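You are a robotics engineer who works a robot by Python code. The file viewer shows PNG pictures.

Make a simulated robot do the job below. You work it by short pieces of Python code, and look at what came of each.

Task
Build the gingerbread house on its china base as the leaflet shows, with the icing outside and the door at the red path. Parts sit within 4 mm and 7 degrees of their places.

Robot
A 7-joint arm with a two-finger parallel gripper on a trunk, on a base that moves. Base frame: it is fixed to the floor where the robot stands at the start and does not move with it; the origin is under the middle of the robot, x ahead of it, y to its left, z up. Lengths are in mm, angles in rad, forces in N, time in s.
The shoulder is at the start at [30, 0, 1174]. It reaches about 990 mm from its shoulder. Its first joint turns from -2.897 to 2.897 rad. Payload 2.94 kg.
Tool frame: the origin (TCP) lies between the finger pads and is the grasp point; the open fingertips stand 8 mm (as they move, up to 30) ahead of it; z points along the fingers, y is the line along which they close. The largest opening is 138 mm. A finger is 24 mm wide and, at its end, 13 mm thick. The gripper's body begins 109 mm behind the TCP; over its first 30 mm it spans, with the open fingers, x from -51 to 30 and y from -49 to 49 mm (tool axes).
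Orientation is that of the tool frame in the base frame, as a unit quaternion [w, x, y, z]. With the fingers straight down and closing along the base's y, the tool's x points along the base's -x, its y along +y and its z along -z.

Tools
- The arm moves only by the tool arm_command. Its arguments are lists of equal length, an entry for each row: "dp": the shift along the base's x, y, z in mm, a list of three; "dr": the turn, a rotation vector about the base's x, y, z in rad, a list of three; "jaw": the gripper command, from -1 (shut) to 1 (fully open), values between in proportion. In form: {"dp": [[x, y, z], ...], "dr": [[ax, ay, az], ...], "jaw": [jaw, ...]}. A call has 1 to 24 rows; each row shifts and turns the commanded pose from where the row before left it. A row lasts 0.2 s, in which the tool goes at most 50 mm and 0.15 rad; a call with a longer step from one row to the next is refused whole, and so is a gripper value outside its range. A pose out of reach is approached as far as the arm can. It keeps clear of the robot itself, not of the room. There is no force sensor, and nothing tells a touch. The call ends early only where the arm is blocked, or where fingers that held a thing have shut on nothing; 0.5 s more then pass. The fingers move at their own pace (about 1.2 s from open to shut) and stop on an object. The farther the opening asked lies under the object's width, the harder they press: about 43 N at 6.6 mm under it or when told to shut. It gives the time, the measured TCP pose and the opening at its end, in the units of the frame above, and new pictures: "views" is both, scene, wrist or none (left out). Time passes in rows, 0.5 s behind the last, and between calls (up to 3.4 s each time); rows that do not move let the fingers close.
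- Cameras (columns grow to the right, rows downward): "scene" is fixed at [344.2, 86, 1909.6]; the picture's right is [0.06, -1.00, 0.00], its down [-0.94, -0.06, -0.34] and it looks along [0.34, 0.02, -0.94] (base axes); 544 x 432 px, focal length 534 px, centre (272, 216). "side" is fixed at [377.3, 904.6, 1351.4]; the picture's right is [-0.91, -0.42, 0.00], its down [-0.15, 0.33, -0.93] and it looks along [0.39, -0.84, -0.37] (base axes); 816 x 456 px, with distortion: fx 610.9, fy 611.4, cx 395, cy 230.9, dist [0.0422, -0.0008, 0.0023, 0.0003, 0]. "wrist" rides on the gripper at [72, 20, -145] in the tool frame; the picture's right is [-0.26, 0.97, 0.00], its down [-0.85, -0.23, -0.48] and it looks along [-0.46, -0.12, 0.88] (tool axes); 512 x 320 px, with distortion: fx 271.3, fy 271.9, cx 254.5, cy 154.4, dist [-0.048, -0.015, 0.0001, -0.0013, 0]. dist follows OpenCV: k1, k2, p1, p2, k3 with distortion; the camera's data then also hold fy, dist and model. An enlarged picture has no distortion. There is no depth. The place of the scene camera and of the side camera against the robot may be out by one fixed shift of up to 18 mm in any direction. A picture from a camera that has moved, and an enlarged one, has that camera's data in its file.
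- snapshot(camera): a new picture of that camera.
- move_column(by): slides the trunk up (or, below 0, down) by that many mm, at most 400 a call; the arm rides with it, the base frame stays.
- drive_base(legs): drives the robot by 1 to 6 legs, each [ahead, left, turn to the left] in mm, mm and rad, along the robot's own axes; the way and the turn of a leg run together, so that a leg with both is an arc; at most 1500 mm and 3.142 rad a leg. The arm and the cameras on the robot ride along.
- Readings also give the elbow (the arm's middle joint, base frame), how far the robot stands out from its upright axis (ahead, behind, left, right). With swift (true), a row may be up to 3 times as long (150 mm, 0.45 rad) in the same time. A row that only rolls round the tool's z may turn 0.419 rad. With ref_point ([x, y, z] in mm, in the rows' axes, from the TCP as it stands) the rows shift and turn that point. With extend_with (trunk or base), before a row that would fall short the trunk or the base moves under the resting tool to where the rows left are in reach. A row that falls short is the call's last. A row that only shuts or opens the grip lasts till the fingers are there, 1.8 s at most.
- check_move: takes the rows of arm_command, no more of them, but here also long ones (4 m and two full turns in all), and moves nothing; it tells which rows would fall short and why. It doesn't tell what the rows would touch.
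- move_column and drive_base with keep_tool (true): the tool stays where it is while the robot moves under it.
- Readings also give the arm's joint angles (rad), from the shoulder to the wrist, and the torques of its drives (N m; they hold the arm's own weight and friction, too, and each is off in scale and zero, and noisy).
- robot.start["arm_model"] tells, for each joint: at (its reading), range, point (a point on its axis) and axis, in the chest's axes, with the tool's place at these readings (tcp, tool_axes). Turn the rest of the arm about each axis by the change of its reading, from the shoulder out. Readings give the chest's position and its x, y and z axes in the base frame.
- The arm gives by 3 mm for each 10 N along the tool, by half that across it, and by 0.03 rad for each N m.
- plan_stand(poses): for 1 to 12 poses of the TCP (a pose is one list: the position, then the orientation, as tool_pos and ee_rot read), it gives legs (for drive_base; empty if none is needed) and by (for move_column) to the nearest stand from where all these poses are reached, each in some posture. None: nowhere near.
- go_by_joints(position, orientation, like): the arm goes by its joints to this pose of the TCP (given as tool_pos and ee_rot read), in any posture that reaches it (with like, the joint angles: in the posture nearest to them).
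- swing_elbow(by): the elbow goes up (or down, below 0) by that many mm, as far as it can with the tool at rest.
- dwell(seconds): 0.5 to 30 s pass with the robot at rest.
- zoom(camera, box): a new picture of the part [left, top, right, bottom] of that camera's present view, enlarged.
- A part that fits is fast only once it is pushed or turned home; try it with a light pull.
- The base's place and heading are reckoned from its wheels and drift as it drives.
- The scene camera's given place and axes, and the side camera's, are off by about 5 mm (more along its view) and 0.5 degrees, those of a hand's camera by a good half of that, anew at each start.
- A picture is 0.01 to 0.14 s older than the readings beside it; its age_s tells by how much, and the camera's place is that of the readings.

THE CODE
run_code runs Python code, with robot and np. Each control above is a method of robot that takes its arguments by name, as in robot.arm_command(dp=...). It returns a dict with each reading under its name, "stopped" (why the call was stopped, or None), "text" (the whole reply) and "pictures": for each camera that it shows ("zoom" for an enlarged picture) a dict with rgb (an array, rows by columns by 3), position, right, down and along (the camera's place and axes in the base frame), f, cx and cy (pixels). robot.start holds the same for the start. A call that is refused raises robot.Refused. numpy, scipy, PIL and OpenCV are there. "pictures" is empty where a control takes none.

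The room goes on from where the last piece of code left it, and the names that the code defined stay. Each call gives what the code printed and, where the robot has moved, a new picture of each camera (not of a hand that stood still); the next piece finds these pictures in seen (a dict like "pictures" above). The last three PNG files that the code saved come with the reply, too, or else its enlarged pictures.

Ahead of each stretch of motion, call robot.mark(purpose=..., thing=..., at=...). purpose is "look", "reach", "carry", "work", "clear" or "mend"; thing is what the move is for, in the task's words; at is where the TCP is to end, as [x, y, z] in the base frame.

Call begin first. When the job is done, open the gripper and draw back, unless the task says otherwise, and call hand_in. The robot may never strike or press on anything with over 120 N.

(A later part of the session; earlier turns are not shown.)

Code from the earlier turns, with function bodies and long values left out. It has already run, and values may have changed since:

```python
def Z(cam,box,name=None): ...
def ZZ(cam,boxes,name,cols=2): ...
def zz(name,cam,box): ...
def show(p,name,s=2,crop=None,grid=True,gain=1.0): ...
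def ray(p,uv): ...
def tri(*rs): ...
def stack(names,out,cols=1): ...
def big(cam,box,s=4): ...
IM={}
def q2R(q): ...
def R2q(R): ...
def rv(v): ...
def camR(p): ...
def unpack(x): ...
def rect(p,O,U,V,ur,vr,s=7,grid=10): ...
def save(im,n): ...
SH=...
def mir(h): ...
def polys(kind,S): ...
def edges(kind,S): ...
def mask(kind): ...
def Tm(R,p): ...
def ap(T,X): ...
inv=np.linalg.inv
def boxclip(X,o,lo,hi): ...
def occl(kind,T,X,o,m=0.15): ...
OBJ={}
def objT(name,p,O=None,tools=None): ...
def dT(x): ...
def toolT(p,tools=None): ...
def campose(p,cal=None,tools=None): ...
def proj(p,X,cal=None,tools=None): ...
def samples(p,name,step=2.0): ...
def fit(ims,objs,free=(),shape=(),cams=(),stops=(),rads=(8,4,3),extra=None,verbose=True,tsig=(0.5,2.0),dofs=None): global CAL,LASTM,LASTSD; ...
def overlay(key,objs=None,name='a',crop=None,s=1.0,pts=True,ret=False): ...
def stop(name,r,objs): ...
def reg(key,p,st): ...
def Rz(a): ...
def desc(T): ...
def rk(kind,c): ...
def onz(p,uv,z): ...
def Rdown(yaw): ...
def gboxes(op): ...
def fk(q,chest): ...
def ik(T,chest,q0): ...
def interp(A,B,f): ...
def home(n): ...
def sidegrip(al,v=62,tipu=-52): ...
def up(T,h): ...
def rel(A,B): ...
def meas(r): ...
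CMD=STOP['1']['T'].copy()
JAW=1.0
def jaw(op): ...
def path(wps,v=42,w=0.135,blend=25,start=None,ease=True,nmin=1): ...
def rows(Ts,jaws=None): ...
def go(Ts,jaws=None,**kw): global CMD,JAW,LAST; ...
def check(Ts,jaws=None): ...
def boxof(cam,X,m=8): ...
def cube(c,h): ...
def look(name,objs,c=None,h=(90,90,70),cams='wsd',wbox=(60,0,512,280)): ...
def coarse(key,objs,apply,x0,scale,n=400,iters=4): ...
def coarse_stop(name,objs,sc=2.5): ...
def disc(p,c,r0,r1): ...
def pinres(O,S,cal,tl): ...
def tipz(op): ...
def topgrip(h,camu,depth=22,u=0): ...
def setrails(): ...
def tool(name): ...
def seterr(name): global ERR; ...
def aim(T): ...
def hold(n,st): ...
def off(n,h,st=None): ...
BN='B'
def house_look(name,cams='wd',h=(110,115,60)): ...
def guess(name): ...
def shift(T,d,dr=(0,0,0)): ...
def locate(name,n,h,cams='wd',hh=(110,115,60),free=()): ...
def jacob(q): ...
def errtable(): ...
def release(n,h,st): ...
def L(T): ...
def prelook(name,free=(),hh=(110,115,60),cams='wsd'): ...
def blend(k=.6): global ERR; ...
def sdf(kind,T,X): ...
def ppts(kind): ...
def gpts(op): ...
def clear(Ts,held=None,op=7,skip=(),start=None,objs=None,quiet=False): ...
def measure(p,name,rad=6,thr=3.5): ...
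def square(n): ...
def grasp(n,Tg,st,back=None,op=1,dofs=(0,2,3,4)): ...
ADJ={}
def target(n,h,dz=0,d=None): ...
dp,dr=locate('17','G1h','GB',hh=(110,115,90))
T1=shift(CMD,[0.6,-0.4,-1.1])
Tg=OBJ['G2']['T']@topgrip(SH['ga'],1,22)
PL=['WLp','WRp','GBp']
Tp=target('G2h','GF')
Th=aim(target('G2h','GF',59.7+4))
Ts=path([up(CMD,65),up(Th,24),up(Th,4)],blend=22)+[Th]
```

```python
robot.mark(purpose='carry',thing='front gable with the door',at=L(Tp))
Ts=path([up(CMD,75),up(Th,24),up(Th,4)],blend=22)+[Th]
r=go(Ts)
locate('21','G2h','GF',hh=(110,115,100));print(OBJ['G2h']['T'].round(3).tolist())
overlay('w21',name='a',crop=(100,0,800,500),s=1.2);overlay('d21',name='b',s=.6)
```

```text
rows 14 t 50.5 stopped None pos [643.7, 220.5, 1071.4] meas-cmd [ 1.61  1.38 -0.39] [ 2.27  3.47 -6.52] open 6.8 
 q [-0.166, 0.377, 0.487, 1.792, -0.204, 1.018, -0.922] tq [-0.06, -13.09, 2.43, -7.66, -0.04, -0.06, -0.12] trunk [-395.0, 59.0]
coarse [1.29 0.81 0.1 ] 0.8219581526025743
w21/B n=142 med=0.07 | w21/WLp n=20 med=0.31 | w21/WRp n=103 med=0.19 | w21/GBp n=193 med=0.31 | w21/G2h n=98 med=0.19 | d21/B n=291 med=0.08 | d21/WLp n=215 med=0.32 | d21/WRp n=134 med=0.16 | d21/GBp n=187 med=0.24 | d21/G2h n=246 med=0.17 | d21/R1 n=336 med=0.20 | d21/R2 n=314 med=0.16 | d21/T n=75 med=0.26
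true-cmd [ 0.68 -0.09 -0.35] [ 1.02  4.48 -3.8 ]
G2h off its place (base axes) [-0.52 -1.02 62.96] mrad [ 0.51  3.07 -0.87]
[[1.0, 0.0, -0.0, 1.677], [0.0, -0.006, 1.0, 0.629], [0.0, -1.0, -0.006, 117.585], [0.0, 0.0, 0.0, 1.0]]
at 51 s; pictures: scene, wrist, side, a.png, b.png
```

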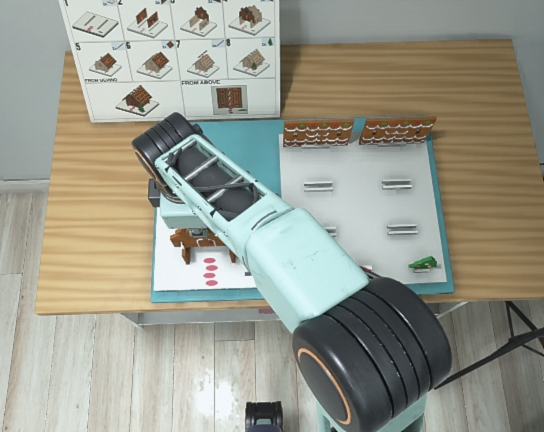

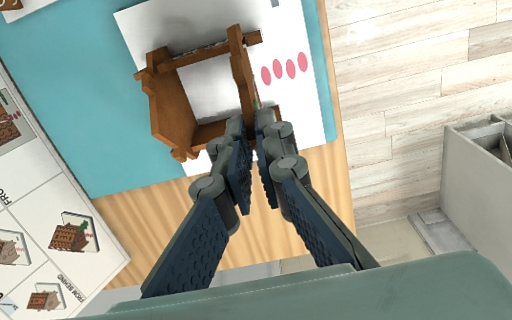

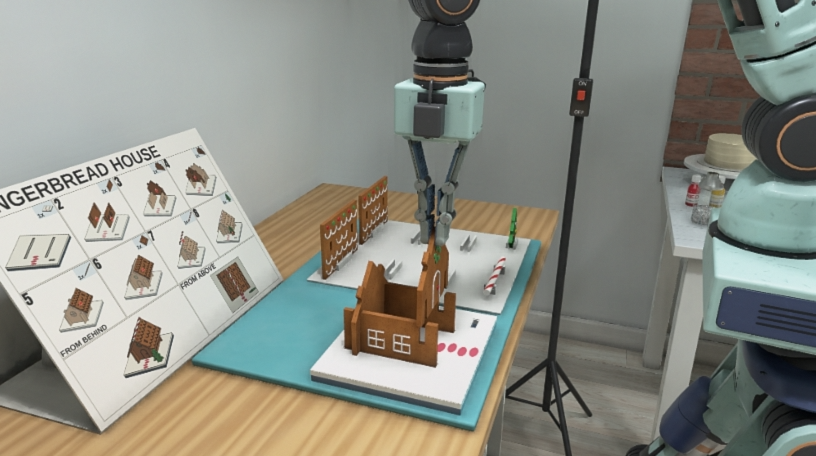

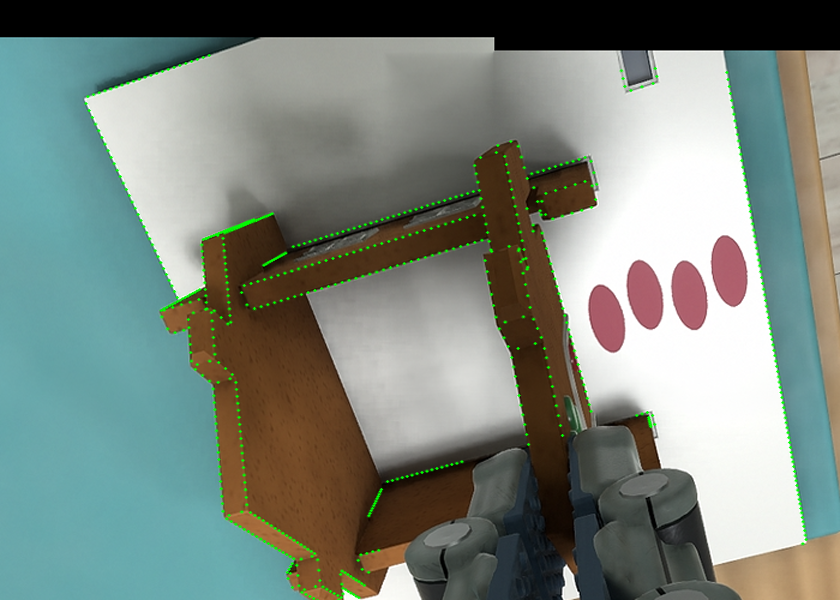

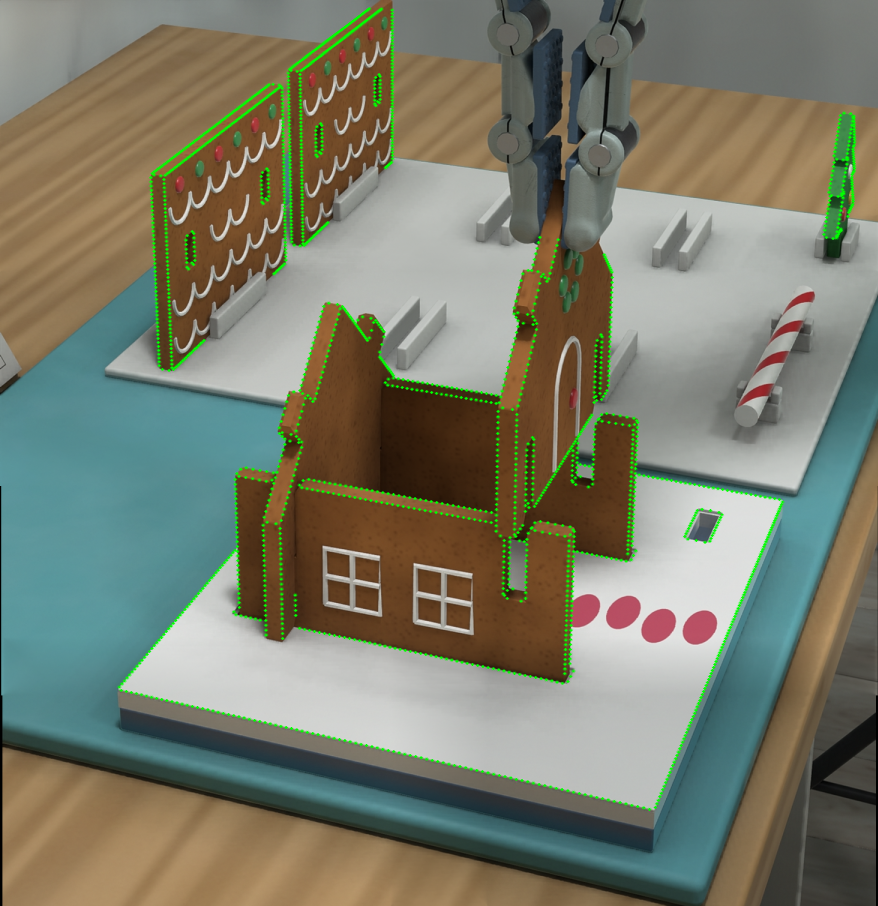

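```python
ADJ['GF']=([-.45,0,0],[0,0,0]);blend(.75)
r=go([aim(target('G2h','GF',d)) for d in(61,54,43,35,32)])
dp,dr=locate('22','G2h','GF',hh=(110,115,90))
if abs(dp[0]+.4)<1.3 and abs(dp[1])<1.3 and dp[2]<34:
    blend(.75);r=go([aim(target('G2h','GF',d)) for d in(29,26,22)])
    dp,dr=locate('23','G2h','GF',hh=(110,115,90))
    if dp[2]<24:
        ADJ['GF']=([-.7,0,0],[0,0,0]);blend(.75);r=go([aim(target('G2h','GF',d)) for d in(16,8,2,0)])
        locate('24','G2h','GF',hh=(110,115,80),free=PL);[off(n,n[:-1]) for n in PL];overlay('d24',name='a',s=.6,objs=[])
```

```text
rows 5 t 52.0 stopped None pos [642.0, 219.4, 1041.3] meas-cmd [ 0.15 -0.54  0.68] [ 2.88  2.63 -7.19] open 6.8 
 q [-0.185, 0.415, 0.473, 1.836, -0.236, 0.935, -0.89] tq [0.05, -14.01, 2.25, -7.12, -0.06, -0.09, -0.13] trunk [-395.0, 59.0]
coarse [-1.47 -0.15  0.04] 0.6767748035790452
w22/B n=135 med=0.07 | w22/WLp n=10 med=0.09 | w22/WRp n=99 med=0.30 | w22/GBp n=169 med=0.34 | w22/G2h n=96 med=0.15 | d22/B n=288 med=0.11 | d22/WLp n=196 med=0.31 | d22/WRp n=129 med=0.21 | d22/GBp n=188 med=0.21 | d22/G2h n=189 med=0.22 | d22/R1 n=338 med=0.21 | d22/R2 n=221 med=0.18 | d22/T n=74 med=0.32
true-cmd [0.21 0.75 0.7 ] [ 1.92 -0.87 -4.38]
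G2h off its place (base axes) [-0.18  0.64 33.18] mrad [-0.47 -4.77 -0.57]
rows 3 t 53.0 stopped None pos [641.8, 220.3, 1030.5] meas-cmd [-0.43  1.04  1.01] [ 1.25  2.23 -7.42] open 6.8 
 q [-0.187, 0.438, 0.468, 1.838, -0.243, 0.922, -0.888] tq [0.46, -14.62, 2.57, -6.95, 0.13, 0.04, -0.12] trunk [-395.0, 59.0]
coarse [ 0.35 -0.77  0.17] 0.8228289176043998
w23/B n=135 med=0.09 | w23/WLp n=2 med=0.17 | w23/WRp n=96 med=0.27 | w23/GBp n=161 med=0.37 | w23/G2h n=92 med=0.22 | d23/B n=288 med=0.11 | d23/WLp n=195 med=0.48 | d23/WRp n=133 med=0.21 | d23/GBp n=188 med=0.21 | d23/G2h n=167 med=0.21 | d23/R1 n=338 med=0.21 | d23/R2 n=221 med=0.18 | d23/T n=74 med=0.32
true-cmd [0.68 0.67 0.92] [-0.08  4.37 -4.28]
G2h off its place (base axes) [-0.45 -0.12 21.62] mrad [-0.75  4.98 -0.43]
rows 4 t 54.1 stopped None pos [641.5, 220.0, 1009.6] meas-cmd [-0.03  0.82  1.62] [ 2.32 -0.97 -7.52] open 6.8 
 q [-0.201, 0.466, 0.454, 1.868, -0.267, 0.857, -0.866] tq [0.88, -12.45, 3.22, -6.64, 0.13, -0.08, -0.18] trunk [-395.0, 59.0]
coarse [-0.27 -0.42  0.66] 0.8524061292751143
w24/B n=136 med=0.05 | w24/WRp n=98 med=0.25 | w24/GBp n=152 med=0.37 | w24/G2h n=62 med=0.19 | d24/B n=287 med=0.14 | d24/WLp n=186 med=0.27 | d24/WRp n=119 med=0.17 | d24/GBp n=193 med=0.20 | d24/G2h n=130 med=0.22 | d24/R1 n=320 med=0.24 | d24/R2 n=147 med=0.33 | d24/T n=74 med=0.28
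true-cmd [0.39 1.   1.24] [-0.08 -0.91 -5.24]
G2h off its place (base axes) [-0.27  0.24  0.73] mrad [ 0.41 -5.87  0.03]
WLp off its place (base axes) [ 0.45 -2.39 -0.39] mrad [-21.7   -2.34   9.02]
WRp off its place (base axes) [-0.4   0.44  0.24] mrad [-2.64  0.33  1.64]
GBp off its place (base axes) [-0.89  0.1   0.6 ] mrad [0.46 0.36 0.26]
at 54 s; pictures: scene, wrist, side, a.png
```

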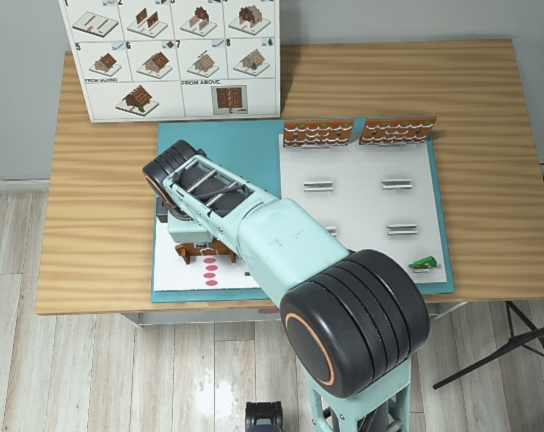

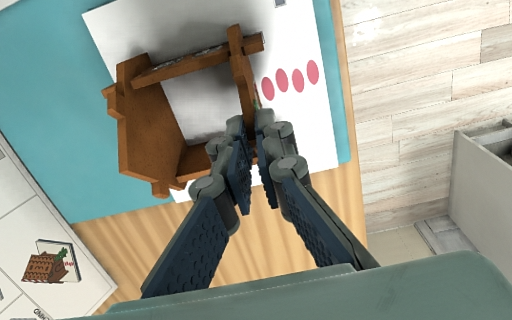

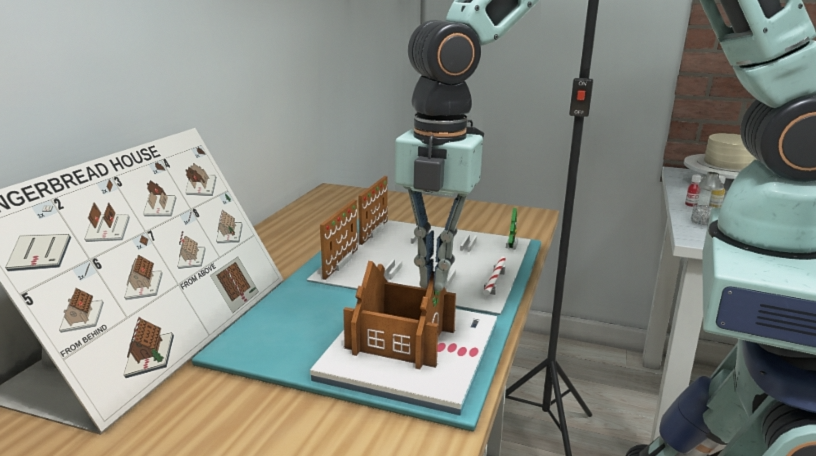

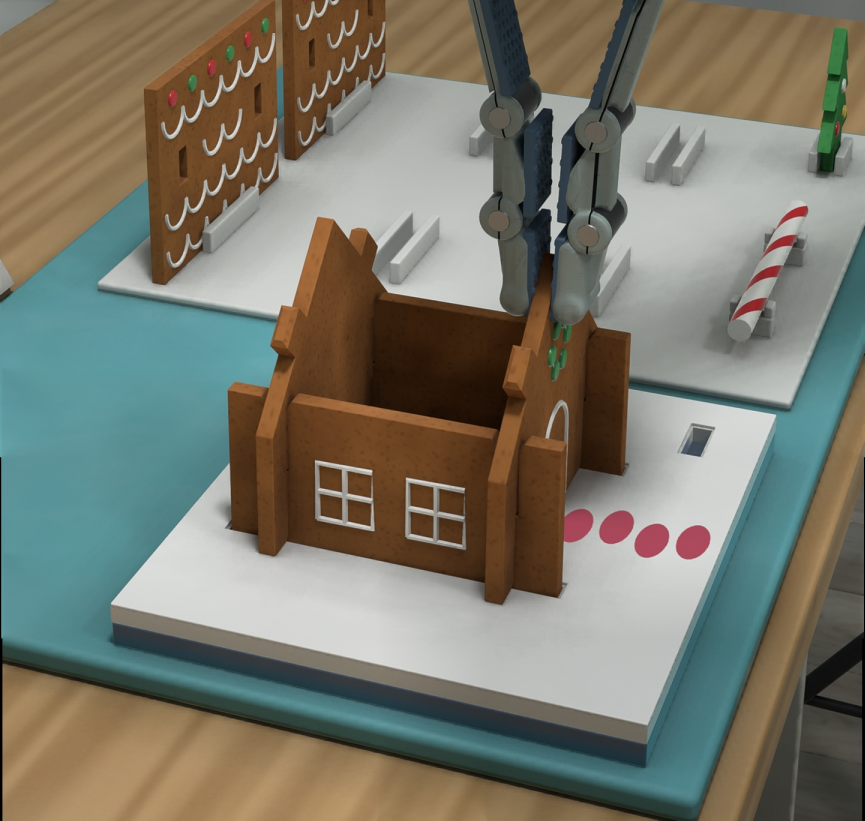

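```python
OBJ['WLp']['T']=OBJ[BN]['T']@home('WL')
T1=CMD.copy()
robot.mark(purpose='clear',thing='front gable with the door',at=L(up(T1,38)))
r=go([T1,up(T1,14),up(T1,38)],jaw(28))
release('G2h','GF','24');EM=np.array([.4,.8,.5,2,0,-3.]);blend(0)
Tg=OBJ['R1']['T']@topgrip(SH['rh'],1,26)
Ts=path([up(CMD,8),aim(up(Tg,58)),aim(up(Tg,34))],blend=12);check(Ts);clear(Ts,op=28)
robot.mark(purpose='reach',thing='first roof panel',at=L(Tg))
r=go(Ts)
PL=['WLp','WRp','GBp','GFp']
prelook('25',PL,hh=(110,115,75));[off(n,n[:-1]) for n in PL]
overlay('s25',name='b',s=.8)
p=IM['w24'];c=proj(p,ap(OBJ['GBp']['T'],[-40,84,0]));print(c)
overlay('w24',name='a',crop=(c[0]-80,c[1]-80,c[0]+80,c[1]+80),s=4,objs=[])
p=IM['d25'];c=proj(p,ap(OBJ['GBp']['T'],[40,84,0]))
overlay('d25',name='c',crop=(c[0]-60,c[1]-60,c[0]+60,c[1]+60),s=5,objs=[])
```

```text
rows 3 t 55.6 stopped None pos [642.4, 221.8, 1044.3] meas-cmd [ 0.87  2.62 -1.68] [ 5.15 -0.84 -7.51] open 27.8 
 q [-0.182, 0.41, 0.475, 1.829, -0.23, 0.944, -0.895] tq [-0.22, -13.35, 2.27, -7.3, -0.09, 0.1, -0.09] trunk [-395.0, 59.0]
10 every row is in reach
[655, 209, 1053] g19GFp
[685, 185, 1051] g22GFp
[716, 161, 1050] g40GBp
[747, 137, 1048] g46GBp
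[778, 112, 1046] g62GBp
[809, 88, 1044] g66R1
[840, 64, 1043] g44R1
[871, 40, 1041] g33R1
[900, 18, 1033] g27R1
[900, 17, 1015] g13R1
rows 10 t 58.2 stopped None pos [900.8, 18.3, 1015.5] meas-cmd [0.43 1.25 0.2 ] [ 4.91 -2.44 -6.49] open 27.8 
 q [0.087, 0.958, 0.354, 0.942, -0.297, 1.281, -1.445] tq [0.61, -21.98, 3.08, -7.43, -0.05, -0.1, -0.14] trunk [-395.0, 59.0]
coarse [-0.46  1.86 -0.22] 0.6281438231711446
w25/B n=97 med=0.06 | w25/WRp n=52 med=0.11 | w25/GBp n=44 med=0.12 | w25/GFp n=70 med=0.14 | w25/R1 n=149 med=0.24 | s25/B n=370 med=0.08 | s25/WLp n=145 med=0.18 | s25/WRp n=151 med=0.14 | s25/GBp n=215 med=0.32 | s25/GFp n=211 med=0.29 | d25/B n=287 med=0.14 | d25/WLp n=200 med=0.37 | d25/WRp n=142 med=0.28 | d25/GBp n=193 med=0.26 | d25/GFp n=190 med=0.29 | d25/R1 n=271 med=0.22 | d25/R2 n=125 med=0.27 | d25/T n=71 med=0.22
true-cmd [-1.4  1.4  0.3] [ 3.88 -2.23 -4.1 ]
WLp off its place (base axes) [-0.15 -0.34  0.14] mrad [-4.66  0.09  5.16]
WRp off its place (base axes) [-0.35  0.38  0.09] mrad [-1.79 -0.41  2.32]
GBp off its place (base axes) [-0.88 -0.07  0.48] mrad [ 0.36  1.01 -0.5 ]
GFp off its place (base axes) [-0.21  0.01  0.54] mrad [-0.27 -0.87 -0.87]
[176.48 337.56]
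at 58 s; pictures: scene, wrist, side, b.png, a.png, c.png
```

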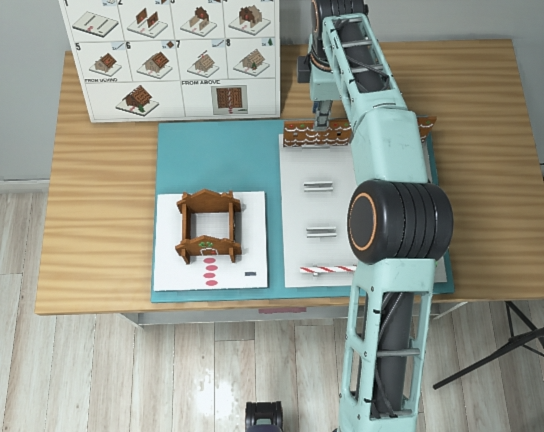

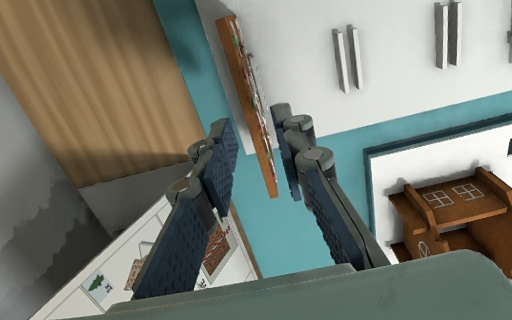

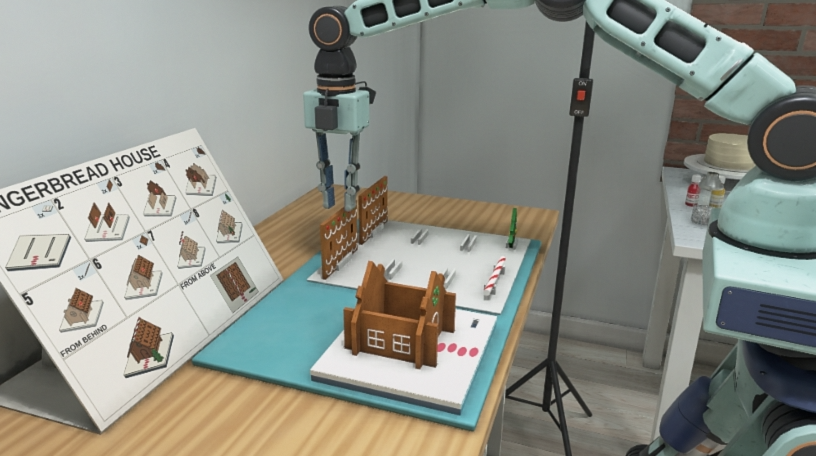

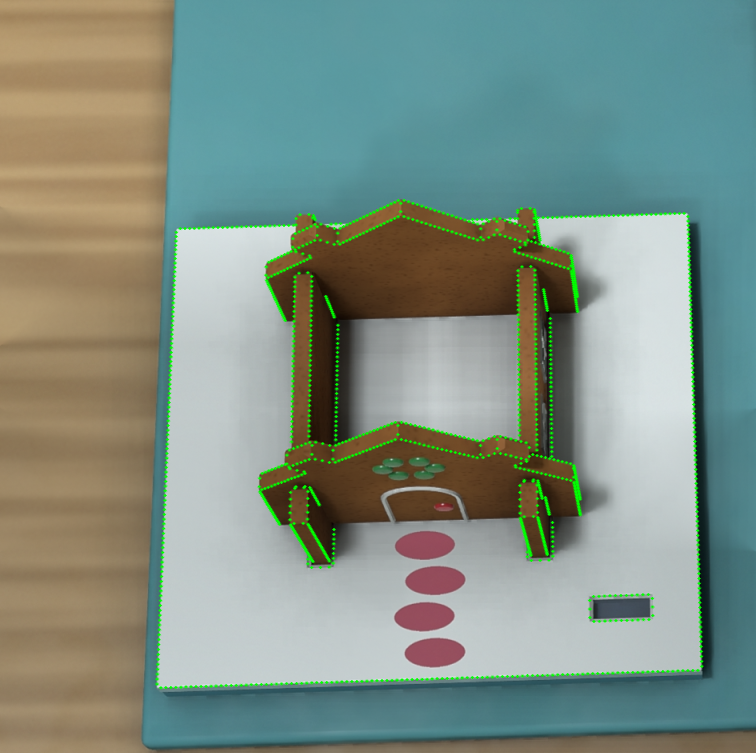

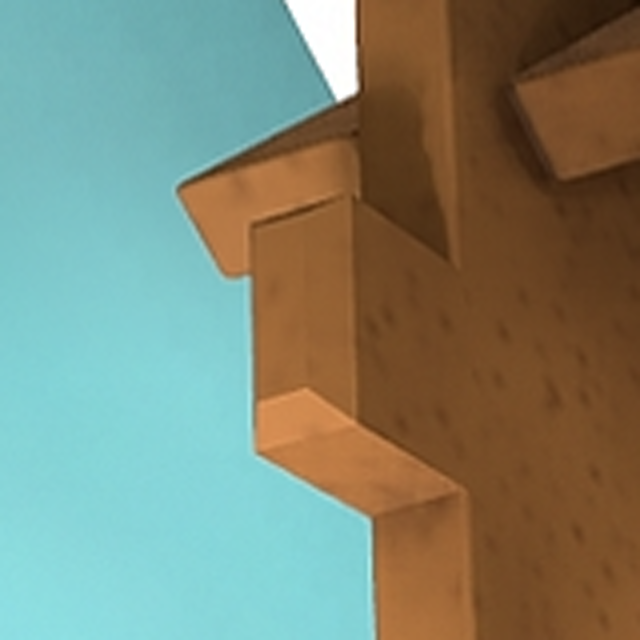

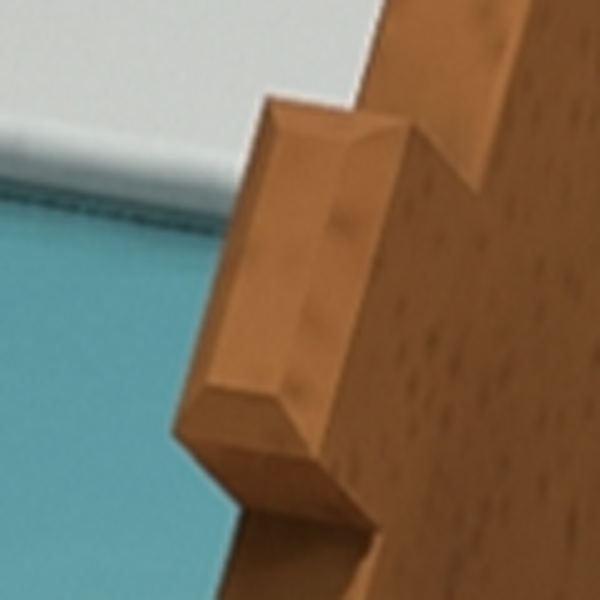

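```python
blend(.6)
grasp('R1',Tg,'26',op=0)
EM=np.array([.4,.8,.5,1,0,-3.]);blend(0);ADJ['RL']=([-.55,0,.5],[0,0,0]);ADJ['RR']=ADJ['RL']
Tp=target('R1h','RL');Th=aim(target('R1h','RL',d=[0,0,17]))
A=up(CMD,45);Bq=aim(target('R1h','RL',dz=14,d=[0,0,34]));Mid=interp(A,Bq,.55);Mid[2,3]=1130
Ts=path([A,Mid,Bq,aim(target('R1h','RL',d=[0,0,21]))],blend=20)+[Th];check(Ts);clear(Ts,'R1h')
```

```text
rows 5 t 60.0 stopped None pos [901.3, 18.2, 980.7] meas-cmd [-0.14  1.51 -0.72] [ 4.17  6.05 -7.16] open 6.8 
 q [0.084, 1.004, 0.346, 0.953, -0.304, 1.234, -1.442] tq [0.93, -22.84, 3.06, -7.8, -0.01, -0.02, -0.17] trunk [-395.0, 59.0]
coarse [ 0.78  0.55 -2.36] 0.8130405523923138
w26/B n=90 med=0.06 | w26/WRp n=4 med=0.09 | w26/GBp n=4 med=0.71 | w26/GFp n=35 med=0.10 | w26/R1 n=59 med=0.48
w26/B n=90 med=0.07 | w26/WRp n=4 med=0.11 | w26/GBp n=4 med=0.46 | w26/GFp n=36 med=0.21 | w26/R1h n=57 med=0.15 | d26/WRp n=51 med=0.44 | d26/GBp n=102 med=0.32 | d26/R1h n=250 med=0.19 | d26/R2 n=277 med=0.17
true-cmd [-1.13  1.67  0.26] [ 4.79  6.37 -4.27]
[[1.0, -0.002, -0.0, 1.364], [0.0, 0.015, 1.0, -1.415], [-0.002, -1.0, 0.015, 103.596], [0.0, 0.0, 0.0, 1.0]]
17 every row is in reach
[901, 17, 1003] g80tray p21.3R2 low21
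[892, 27, 1035] g84R2 p24.5R2 low51
[876, 43, 1048] g111R2 p40.9R2 low63
[860, 60, 1062] g131R2 p72.0R2 low75
[845, 77, 1076] g148GBp p99.4B low88
[829, 94, 1090] g138GBp p86.7WRp low101
[813, 111, 1104] g135GBp p74.4GBp low116
[797, 128, 1118] g135GBp p60.5GBp low132
[781, 145, 1126] g137GBp p52.5GBp low143
[765, 161, 1115] g114GBp p28.8GBp low135
[750, 178, 1101] g88GBp p8.2GBp low125
[734, 195, 1087] g65GBp p6.5GFp low116
[718, 212, 1073] g39GBp p3.1GFp low107
[702, 229, 1059] g33GBp p5.3GFp low99
[687, 242, 1038] g31GBp p20.5GFp low84
[687, 237, 1022] g27GBp p10.1GFp low68
[687, 234, 1019] g27GBp p6.1GFp low65
at 60 s; pictures: scene, wrist, side, a.png
```

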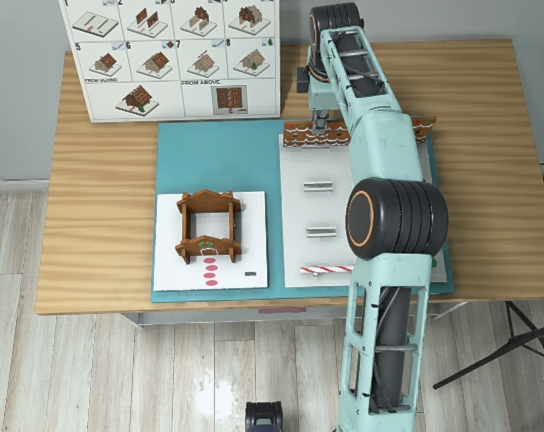

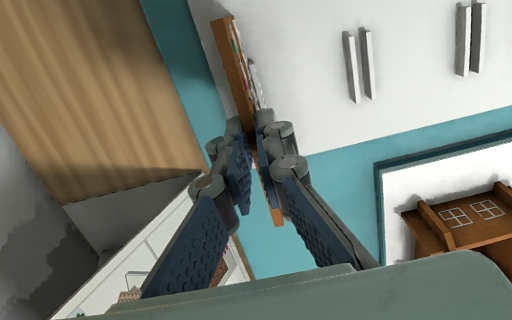

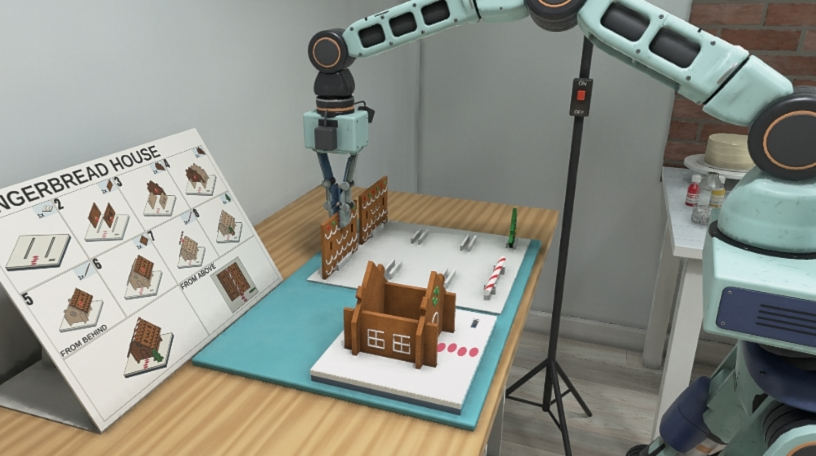

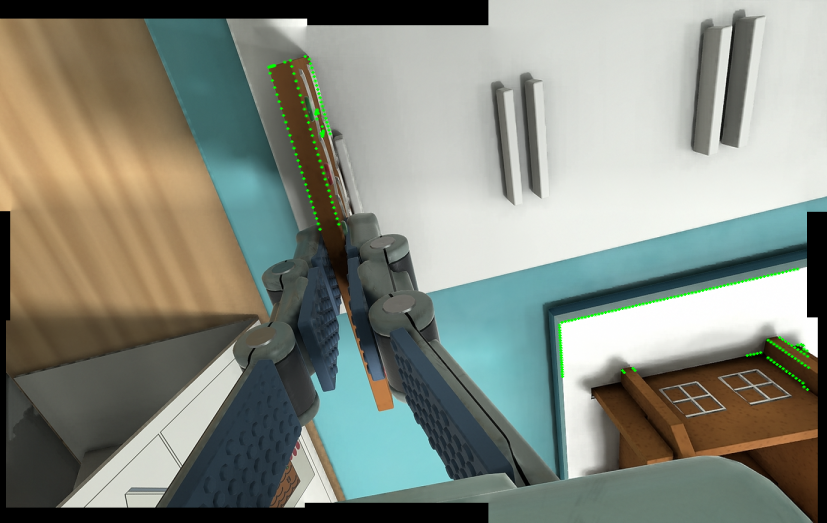

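```python
A=up(CMD,45);Bq=aim(target('R1h','RL',dz=40,d=[0,0,34]));Mid=interp(A,Bq,.65);Mid[:3,3]=interp(A,Bq,.55)[:3,3];Mid[2,3]=1130
Ts=path([A,Mid,Bq,aim(target('R1h','RL',d=[0,0,22]))],blend=20)+[Th];check(Ts);clear(Ts,'R1h')
```

```text
17 every row is in reach
[901, 17, 1004] g80R2 p21.3R2 low22
[892, 26, 1034] g84R2 p24.4R2 low51
[879, 41, 1046] g110R2 p40.3R2 low60
[865, 56, 1059] g128R2 p69.0R2 low71
[851, 71, 1071] g147R2 p99.4B low82
[837, 86, 1083] g142GBp p93.3WRp low95
[823, 100, 1095] g137GBp p81.1WRp low108
[809, 115, 1107] g135GBp p66.4GBp low122
[795, 130, 1120] g136GBp p56.0GBp low137
[779, 147, 1127] g135GBp p50.2GBp low148
[759, 169, 1115] g108GBp p24.9GBp low141
[737, 191, 1102] g84GBp p15.2GFp low134
[716, 214, 1089] g55GBp p16.3GFp low127
[695, 236, 1076] g52GBp p26.6GFp low120
[686, 241, 1041] g33GBp p26.2GFp low87
[687, 238, 1023] g27GBp p11.1GFp low69
[687, 234, 1019] g27GBp p6.1GFp low65
at 60 s; pictures: scene, wrist, side
```

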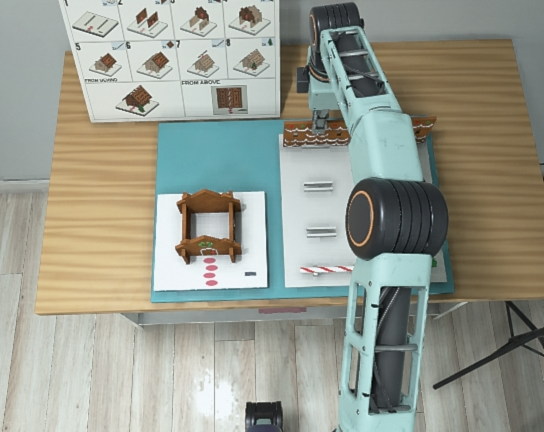

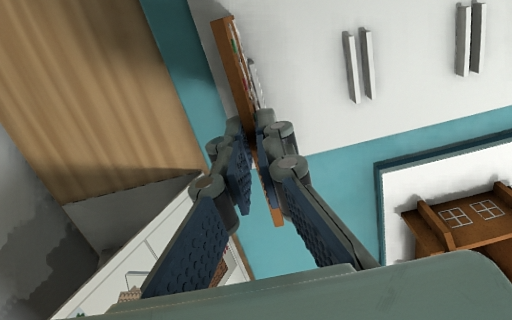

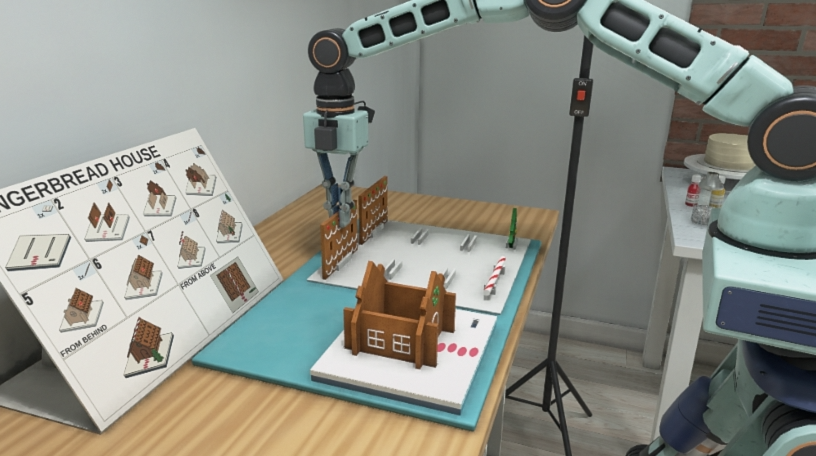

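```python
Bq=aim(target('R1h','RL',dz=46,d=[0,0,34]))
Ts=path([A,Mid,Bq,aim(target('R1h','RL',d=[0,0,22]))],blend=20)+[Th]
robot.mark(purpose='carry',thing='first roof panel',at=L(Tp))
r=go(Ts)
def holes(n,h,st=None):
    T=tool(st)@OBJ[n]['T'] if OBJ[n].get('held') else OBJ[n]['T'];c=np.sqrt(.5);out=[]
    for g in('GFp','GBp'):
        sg=(1 if h=='RL' else -1)*(1 if g=='GBp' else -1)
        Y=ap(inv(T),ap(OBJ[g]['T'],[sg*SH['ts']*c,SH['ga']-SH['ts']*c,0]));o=np.array([np.sign(Y[0])*SH['nc'],53.3,-SH['t']/2])-Y;out.append(o)
        print(g,'hole minus tab (u, up-slope, normal)',o)
    return np.mean(out,0)
SH['hc']=53.3;SH['hl']=8.9
locate('27','R1h','RL',hh=(110,115,90),cams='wsd');print(OBJ['R1h']['T'].round(3).tolist());holes('R1h','RL','27')
overlay('w27',name='a',s=.7);overlay('d27',name='b',s=.7);overlay('s27',name='c',s=.7)
```

```text
rows 17 t 63.9 stopped None pos [687.9, 234.7, 1018.1] meas-cmd [ 1.08  0.67 -0.86] [ 0.07  1.68 -5.95] open 6.8 
 q [0.288, 0.625, 0.553, 1.922, 0.752, 0.745, -0.501] tq [0.27, -14.21, 4.37, -6.27, 0.85, 0.81, -0.09] trunk [-395.0, 59.0]
coarse [ 1.13  0.55 -0.5 ] 0.9931485436877696
w27/B n=38 med=0.17 | w27/WLp n=49 med=0.46 | w27/WRp n=134 med=0.17 | w27/GBp n=57 med=0.15 | w27/GFp n=145 med=0.40 | w27/R1h n=75 med=0.50 | s27/B n=245 med=0.10 | s27/WLp n=60 med=0.35 | s27/WRp n=66 med=0.30 | s27/GFp n=80 med=0.40 | s27/R1h n=335 med=0.25 | d27/B n=282 med=0.09 | d27/WLp n=62 med=0.10 | d27/WRp n=75 med=0.39 | d27/GBp n=48 med=0.30 | d27/GFp n=47 med=0.16 | d27/R1h n=386 med=0.29 | d27/R2 n=198 med=0.18 | d27/T n=70 med=0.27
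true-cmd [-0.2   0.69  0.18] [-2.66  0.71 -1.99]
R1h off its place (base axes) [-1.31 12.24 13.06] mrad [9.64 1.59 0.55]
[[1.0, -0.002, -0.001, 1.365], [0.001, 0.002, 1.0, -0.24], [-0.002, -1.0, 0.002, 103.015], [0.0, 0.0, 0.0, 1.0]]
GFp hole minus tab (u, up-slope, normal) [ 0.99  0.09 17.01]
GBp hole minus tab (u, up-slope, normal) [ 0.46 -0.1  17.06]
at 64 s; pictures: scene, wrist, side, a.png, b.png, c.png
```

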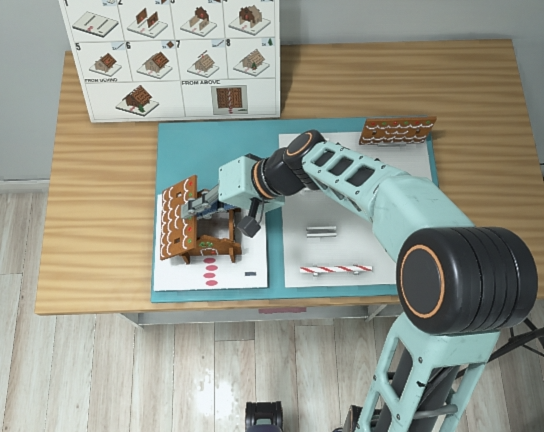

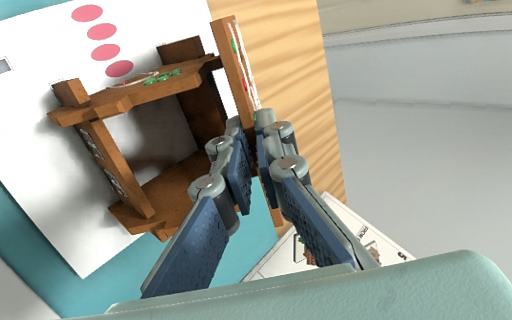

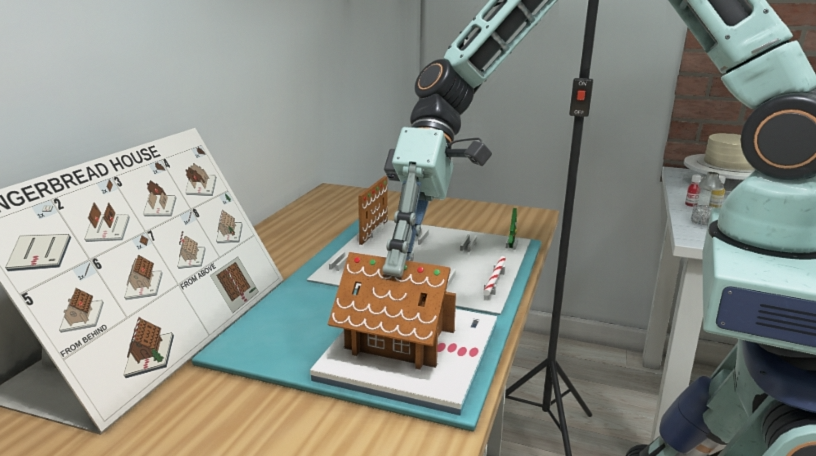

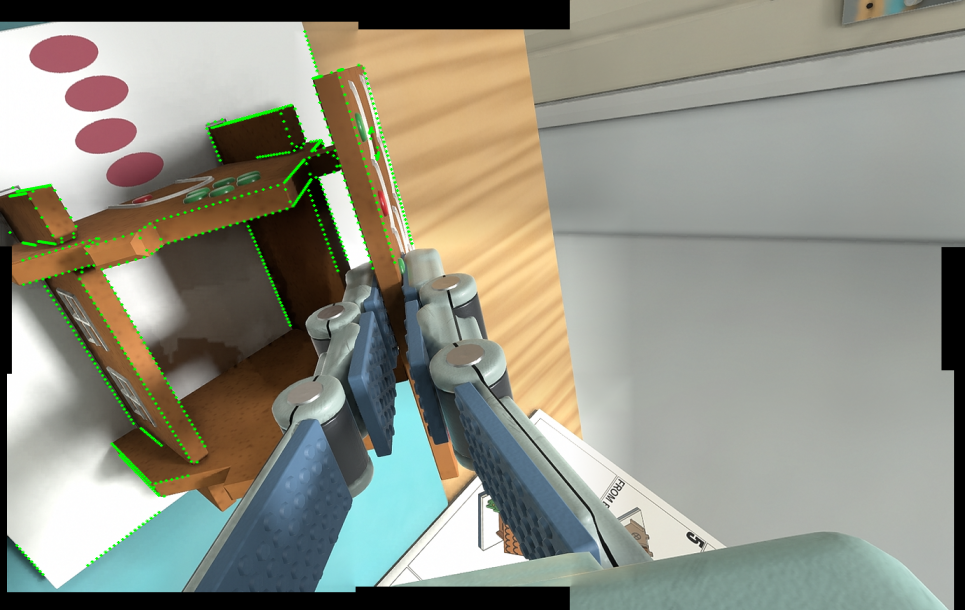

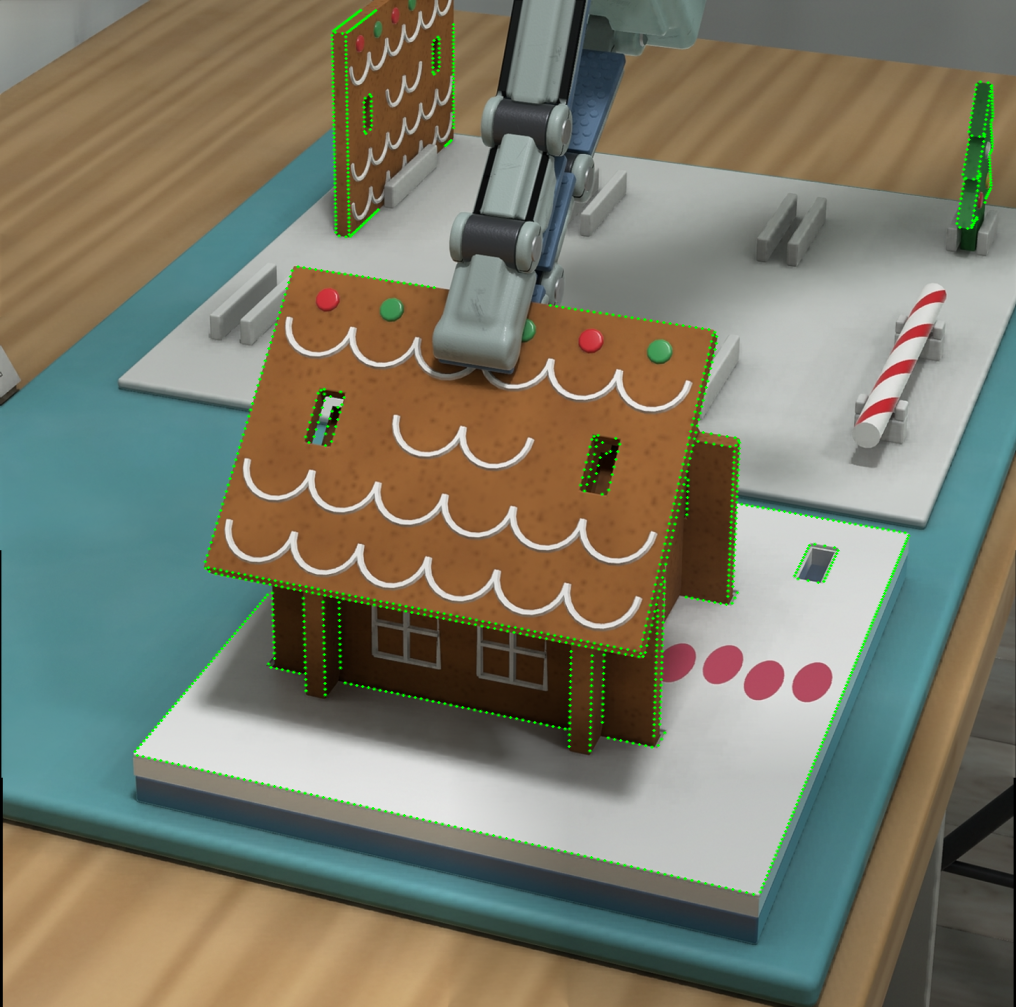

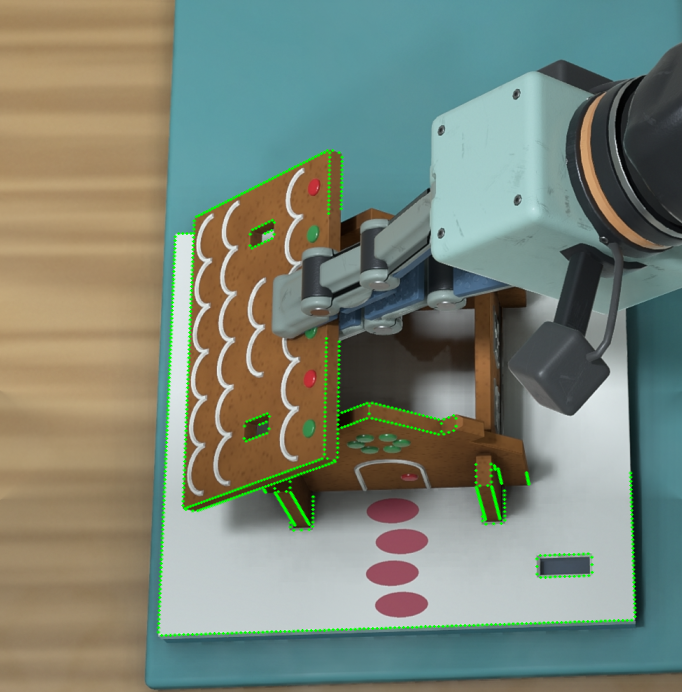

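```python
blend(.75)
r=go([aim(target('R1h','RL',d=[0,0,d])) for d in(14.5,12,9.5,6.5)])
locate('28','R1h','RL',hh=(110,115,90),cams='wsd');o=holes('R1h','RL','28')
if o[2]<8.2:
    blend(.75);r=go([aim(target('R1h','RL',d=[0,-.2,d])) for d in(3,0)])
    locate('29','R1h','RL',hh=(110,115,90),cams='wsd');o=holes('R1h','RL','29');overlay('d29',name='b',s=.7,objs=[])
else: overlay('d28',name='b',s=.7,objs=[])
```

```text
rows 4 t 65.5 stopped None pos [688.7, 228.3, 1012.0] meas-cmd [0.82 1.16 0.37] [-2.89  2.56 -3.87] open 6.8 
 q [0.29, 0.635, 0.543, 1.92, 0.742, 0.742, -0.508] tq [0.13, -14.88, 4.63, -5.75, 0.86, 0.78, -0.13] trunk [-395.0, 59.0]
coarse [ 0.47 -0.3   0.16] 1.103157628723751
w28/B n=39 med=0.07 | w28/WLp n=35 med=0.49 | w28/WRp n=110 med=0.14 | w28/GBp n=54 med=0.15 | w28/GFp n=152 med=0.50 | w28/R1h n=75 med=1.01 | s28/B n=248 med=0.09 | s28/WLp n=55 med=0.33 | s28/WRp n=69 med=0.29 | s28/GBp n=5 med=1.00 | s28/GFp n=80 med=0.44 | s28/R1h n=331 med=0.15 | d28/B n=282 med=0.08 | d28/WLp n=51 med=0.08 | d28/WRp n=70 med=0.41 | d28/GBp n=44 med=0.30 | d28/GFp n=46 med=0.18 | d28/R1h n=371 med=0.24 | d28/R2 n=195 med=0.18 | d28/T n=70 med=0.27
true-cmd [0.26 1.08 0.19] [-1.46  2.28 -1.79]
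R1h off its place (base axes) [-0.31  4.81  5.04] mrad [-1.39  2.42  0.16]
GFp hole minus tab (u, up-slope, normal) [-0.02 -0.1   6.71]
GBp hole minus tab (u, up-slope, normal) [-0.55 -0.32  6.69]
rows 2 t 66.3 stopped None pos [688.2, 222.9, 1007.5] meas-cmd [0.37 0.49 0.72] [-2.05  5.13 -5.88] open 6.8 
 q [0.3, 0.641, 0.543, 1.927, 0.742, 0.74, -0.522] tq [0.32, -14.47, 4.47, -6.26, 0.76, 0.86, -0.14] trunk [-395.0, 59.0]
coarse [0.42 0.75 0.71] 1.1689484448764198
w29/B n=35 med=0.15 | w29/WLp n=14 med=1.40 | w29/WRp n=96 med=0.39 | w29/GBp n=50 med=0.18 | w29/GFp n=148 med=0.46 | w29/R1h n=66 med=1.42 | s29/B n=249 med=0.09 | s29/WLp n=43 med=0.32 | s29/WRp n=87 med=0.24 | s29/GBp n=22 med=0.45 | s29/GFp n=94 med=1.32 | s29/R1h n=309 med=0.22 | d29/B n=286 med=0.09 | d29/WLp n=35 med=0.82 | d29/WRp n=64 med=0.38 | d29/GBp n=57 med=0.21 | d29/GFp n=54 med=0.80 | d29/R1h n=350 med=0.27 | d29/R2 n=194 med=0.19 | d29/T n=69 med=0.30
true-cmd [-0.19  1.32  1.37] [-3.8   8.5   0.64]
R1h off its place (base axes) [-1.72  0.46  1.16] mrad [0.73 2.52 0.85]
GFp hole minus tab (u, up-slope, normal) [1.34 0.24 0.76]
GBp hole minus tab (u, up-slope, normal) [ 0.82 -0.03  0.78]
at 66 s; pictures: scene, wrist, side, b.png
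```

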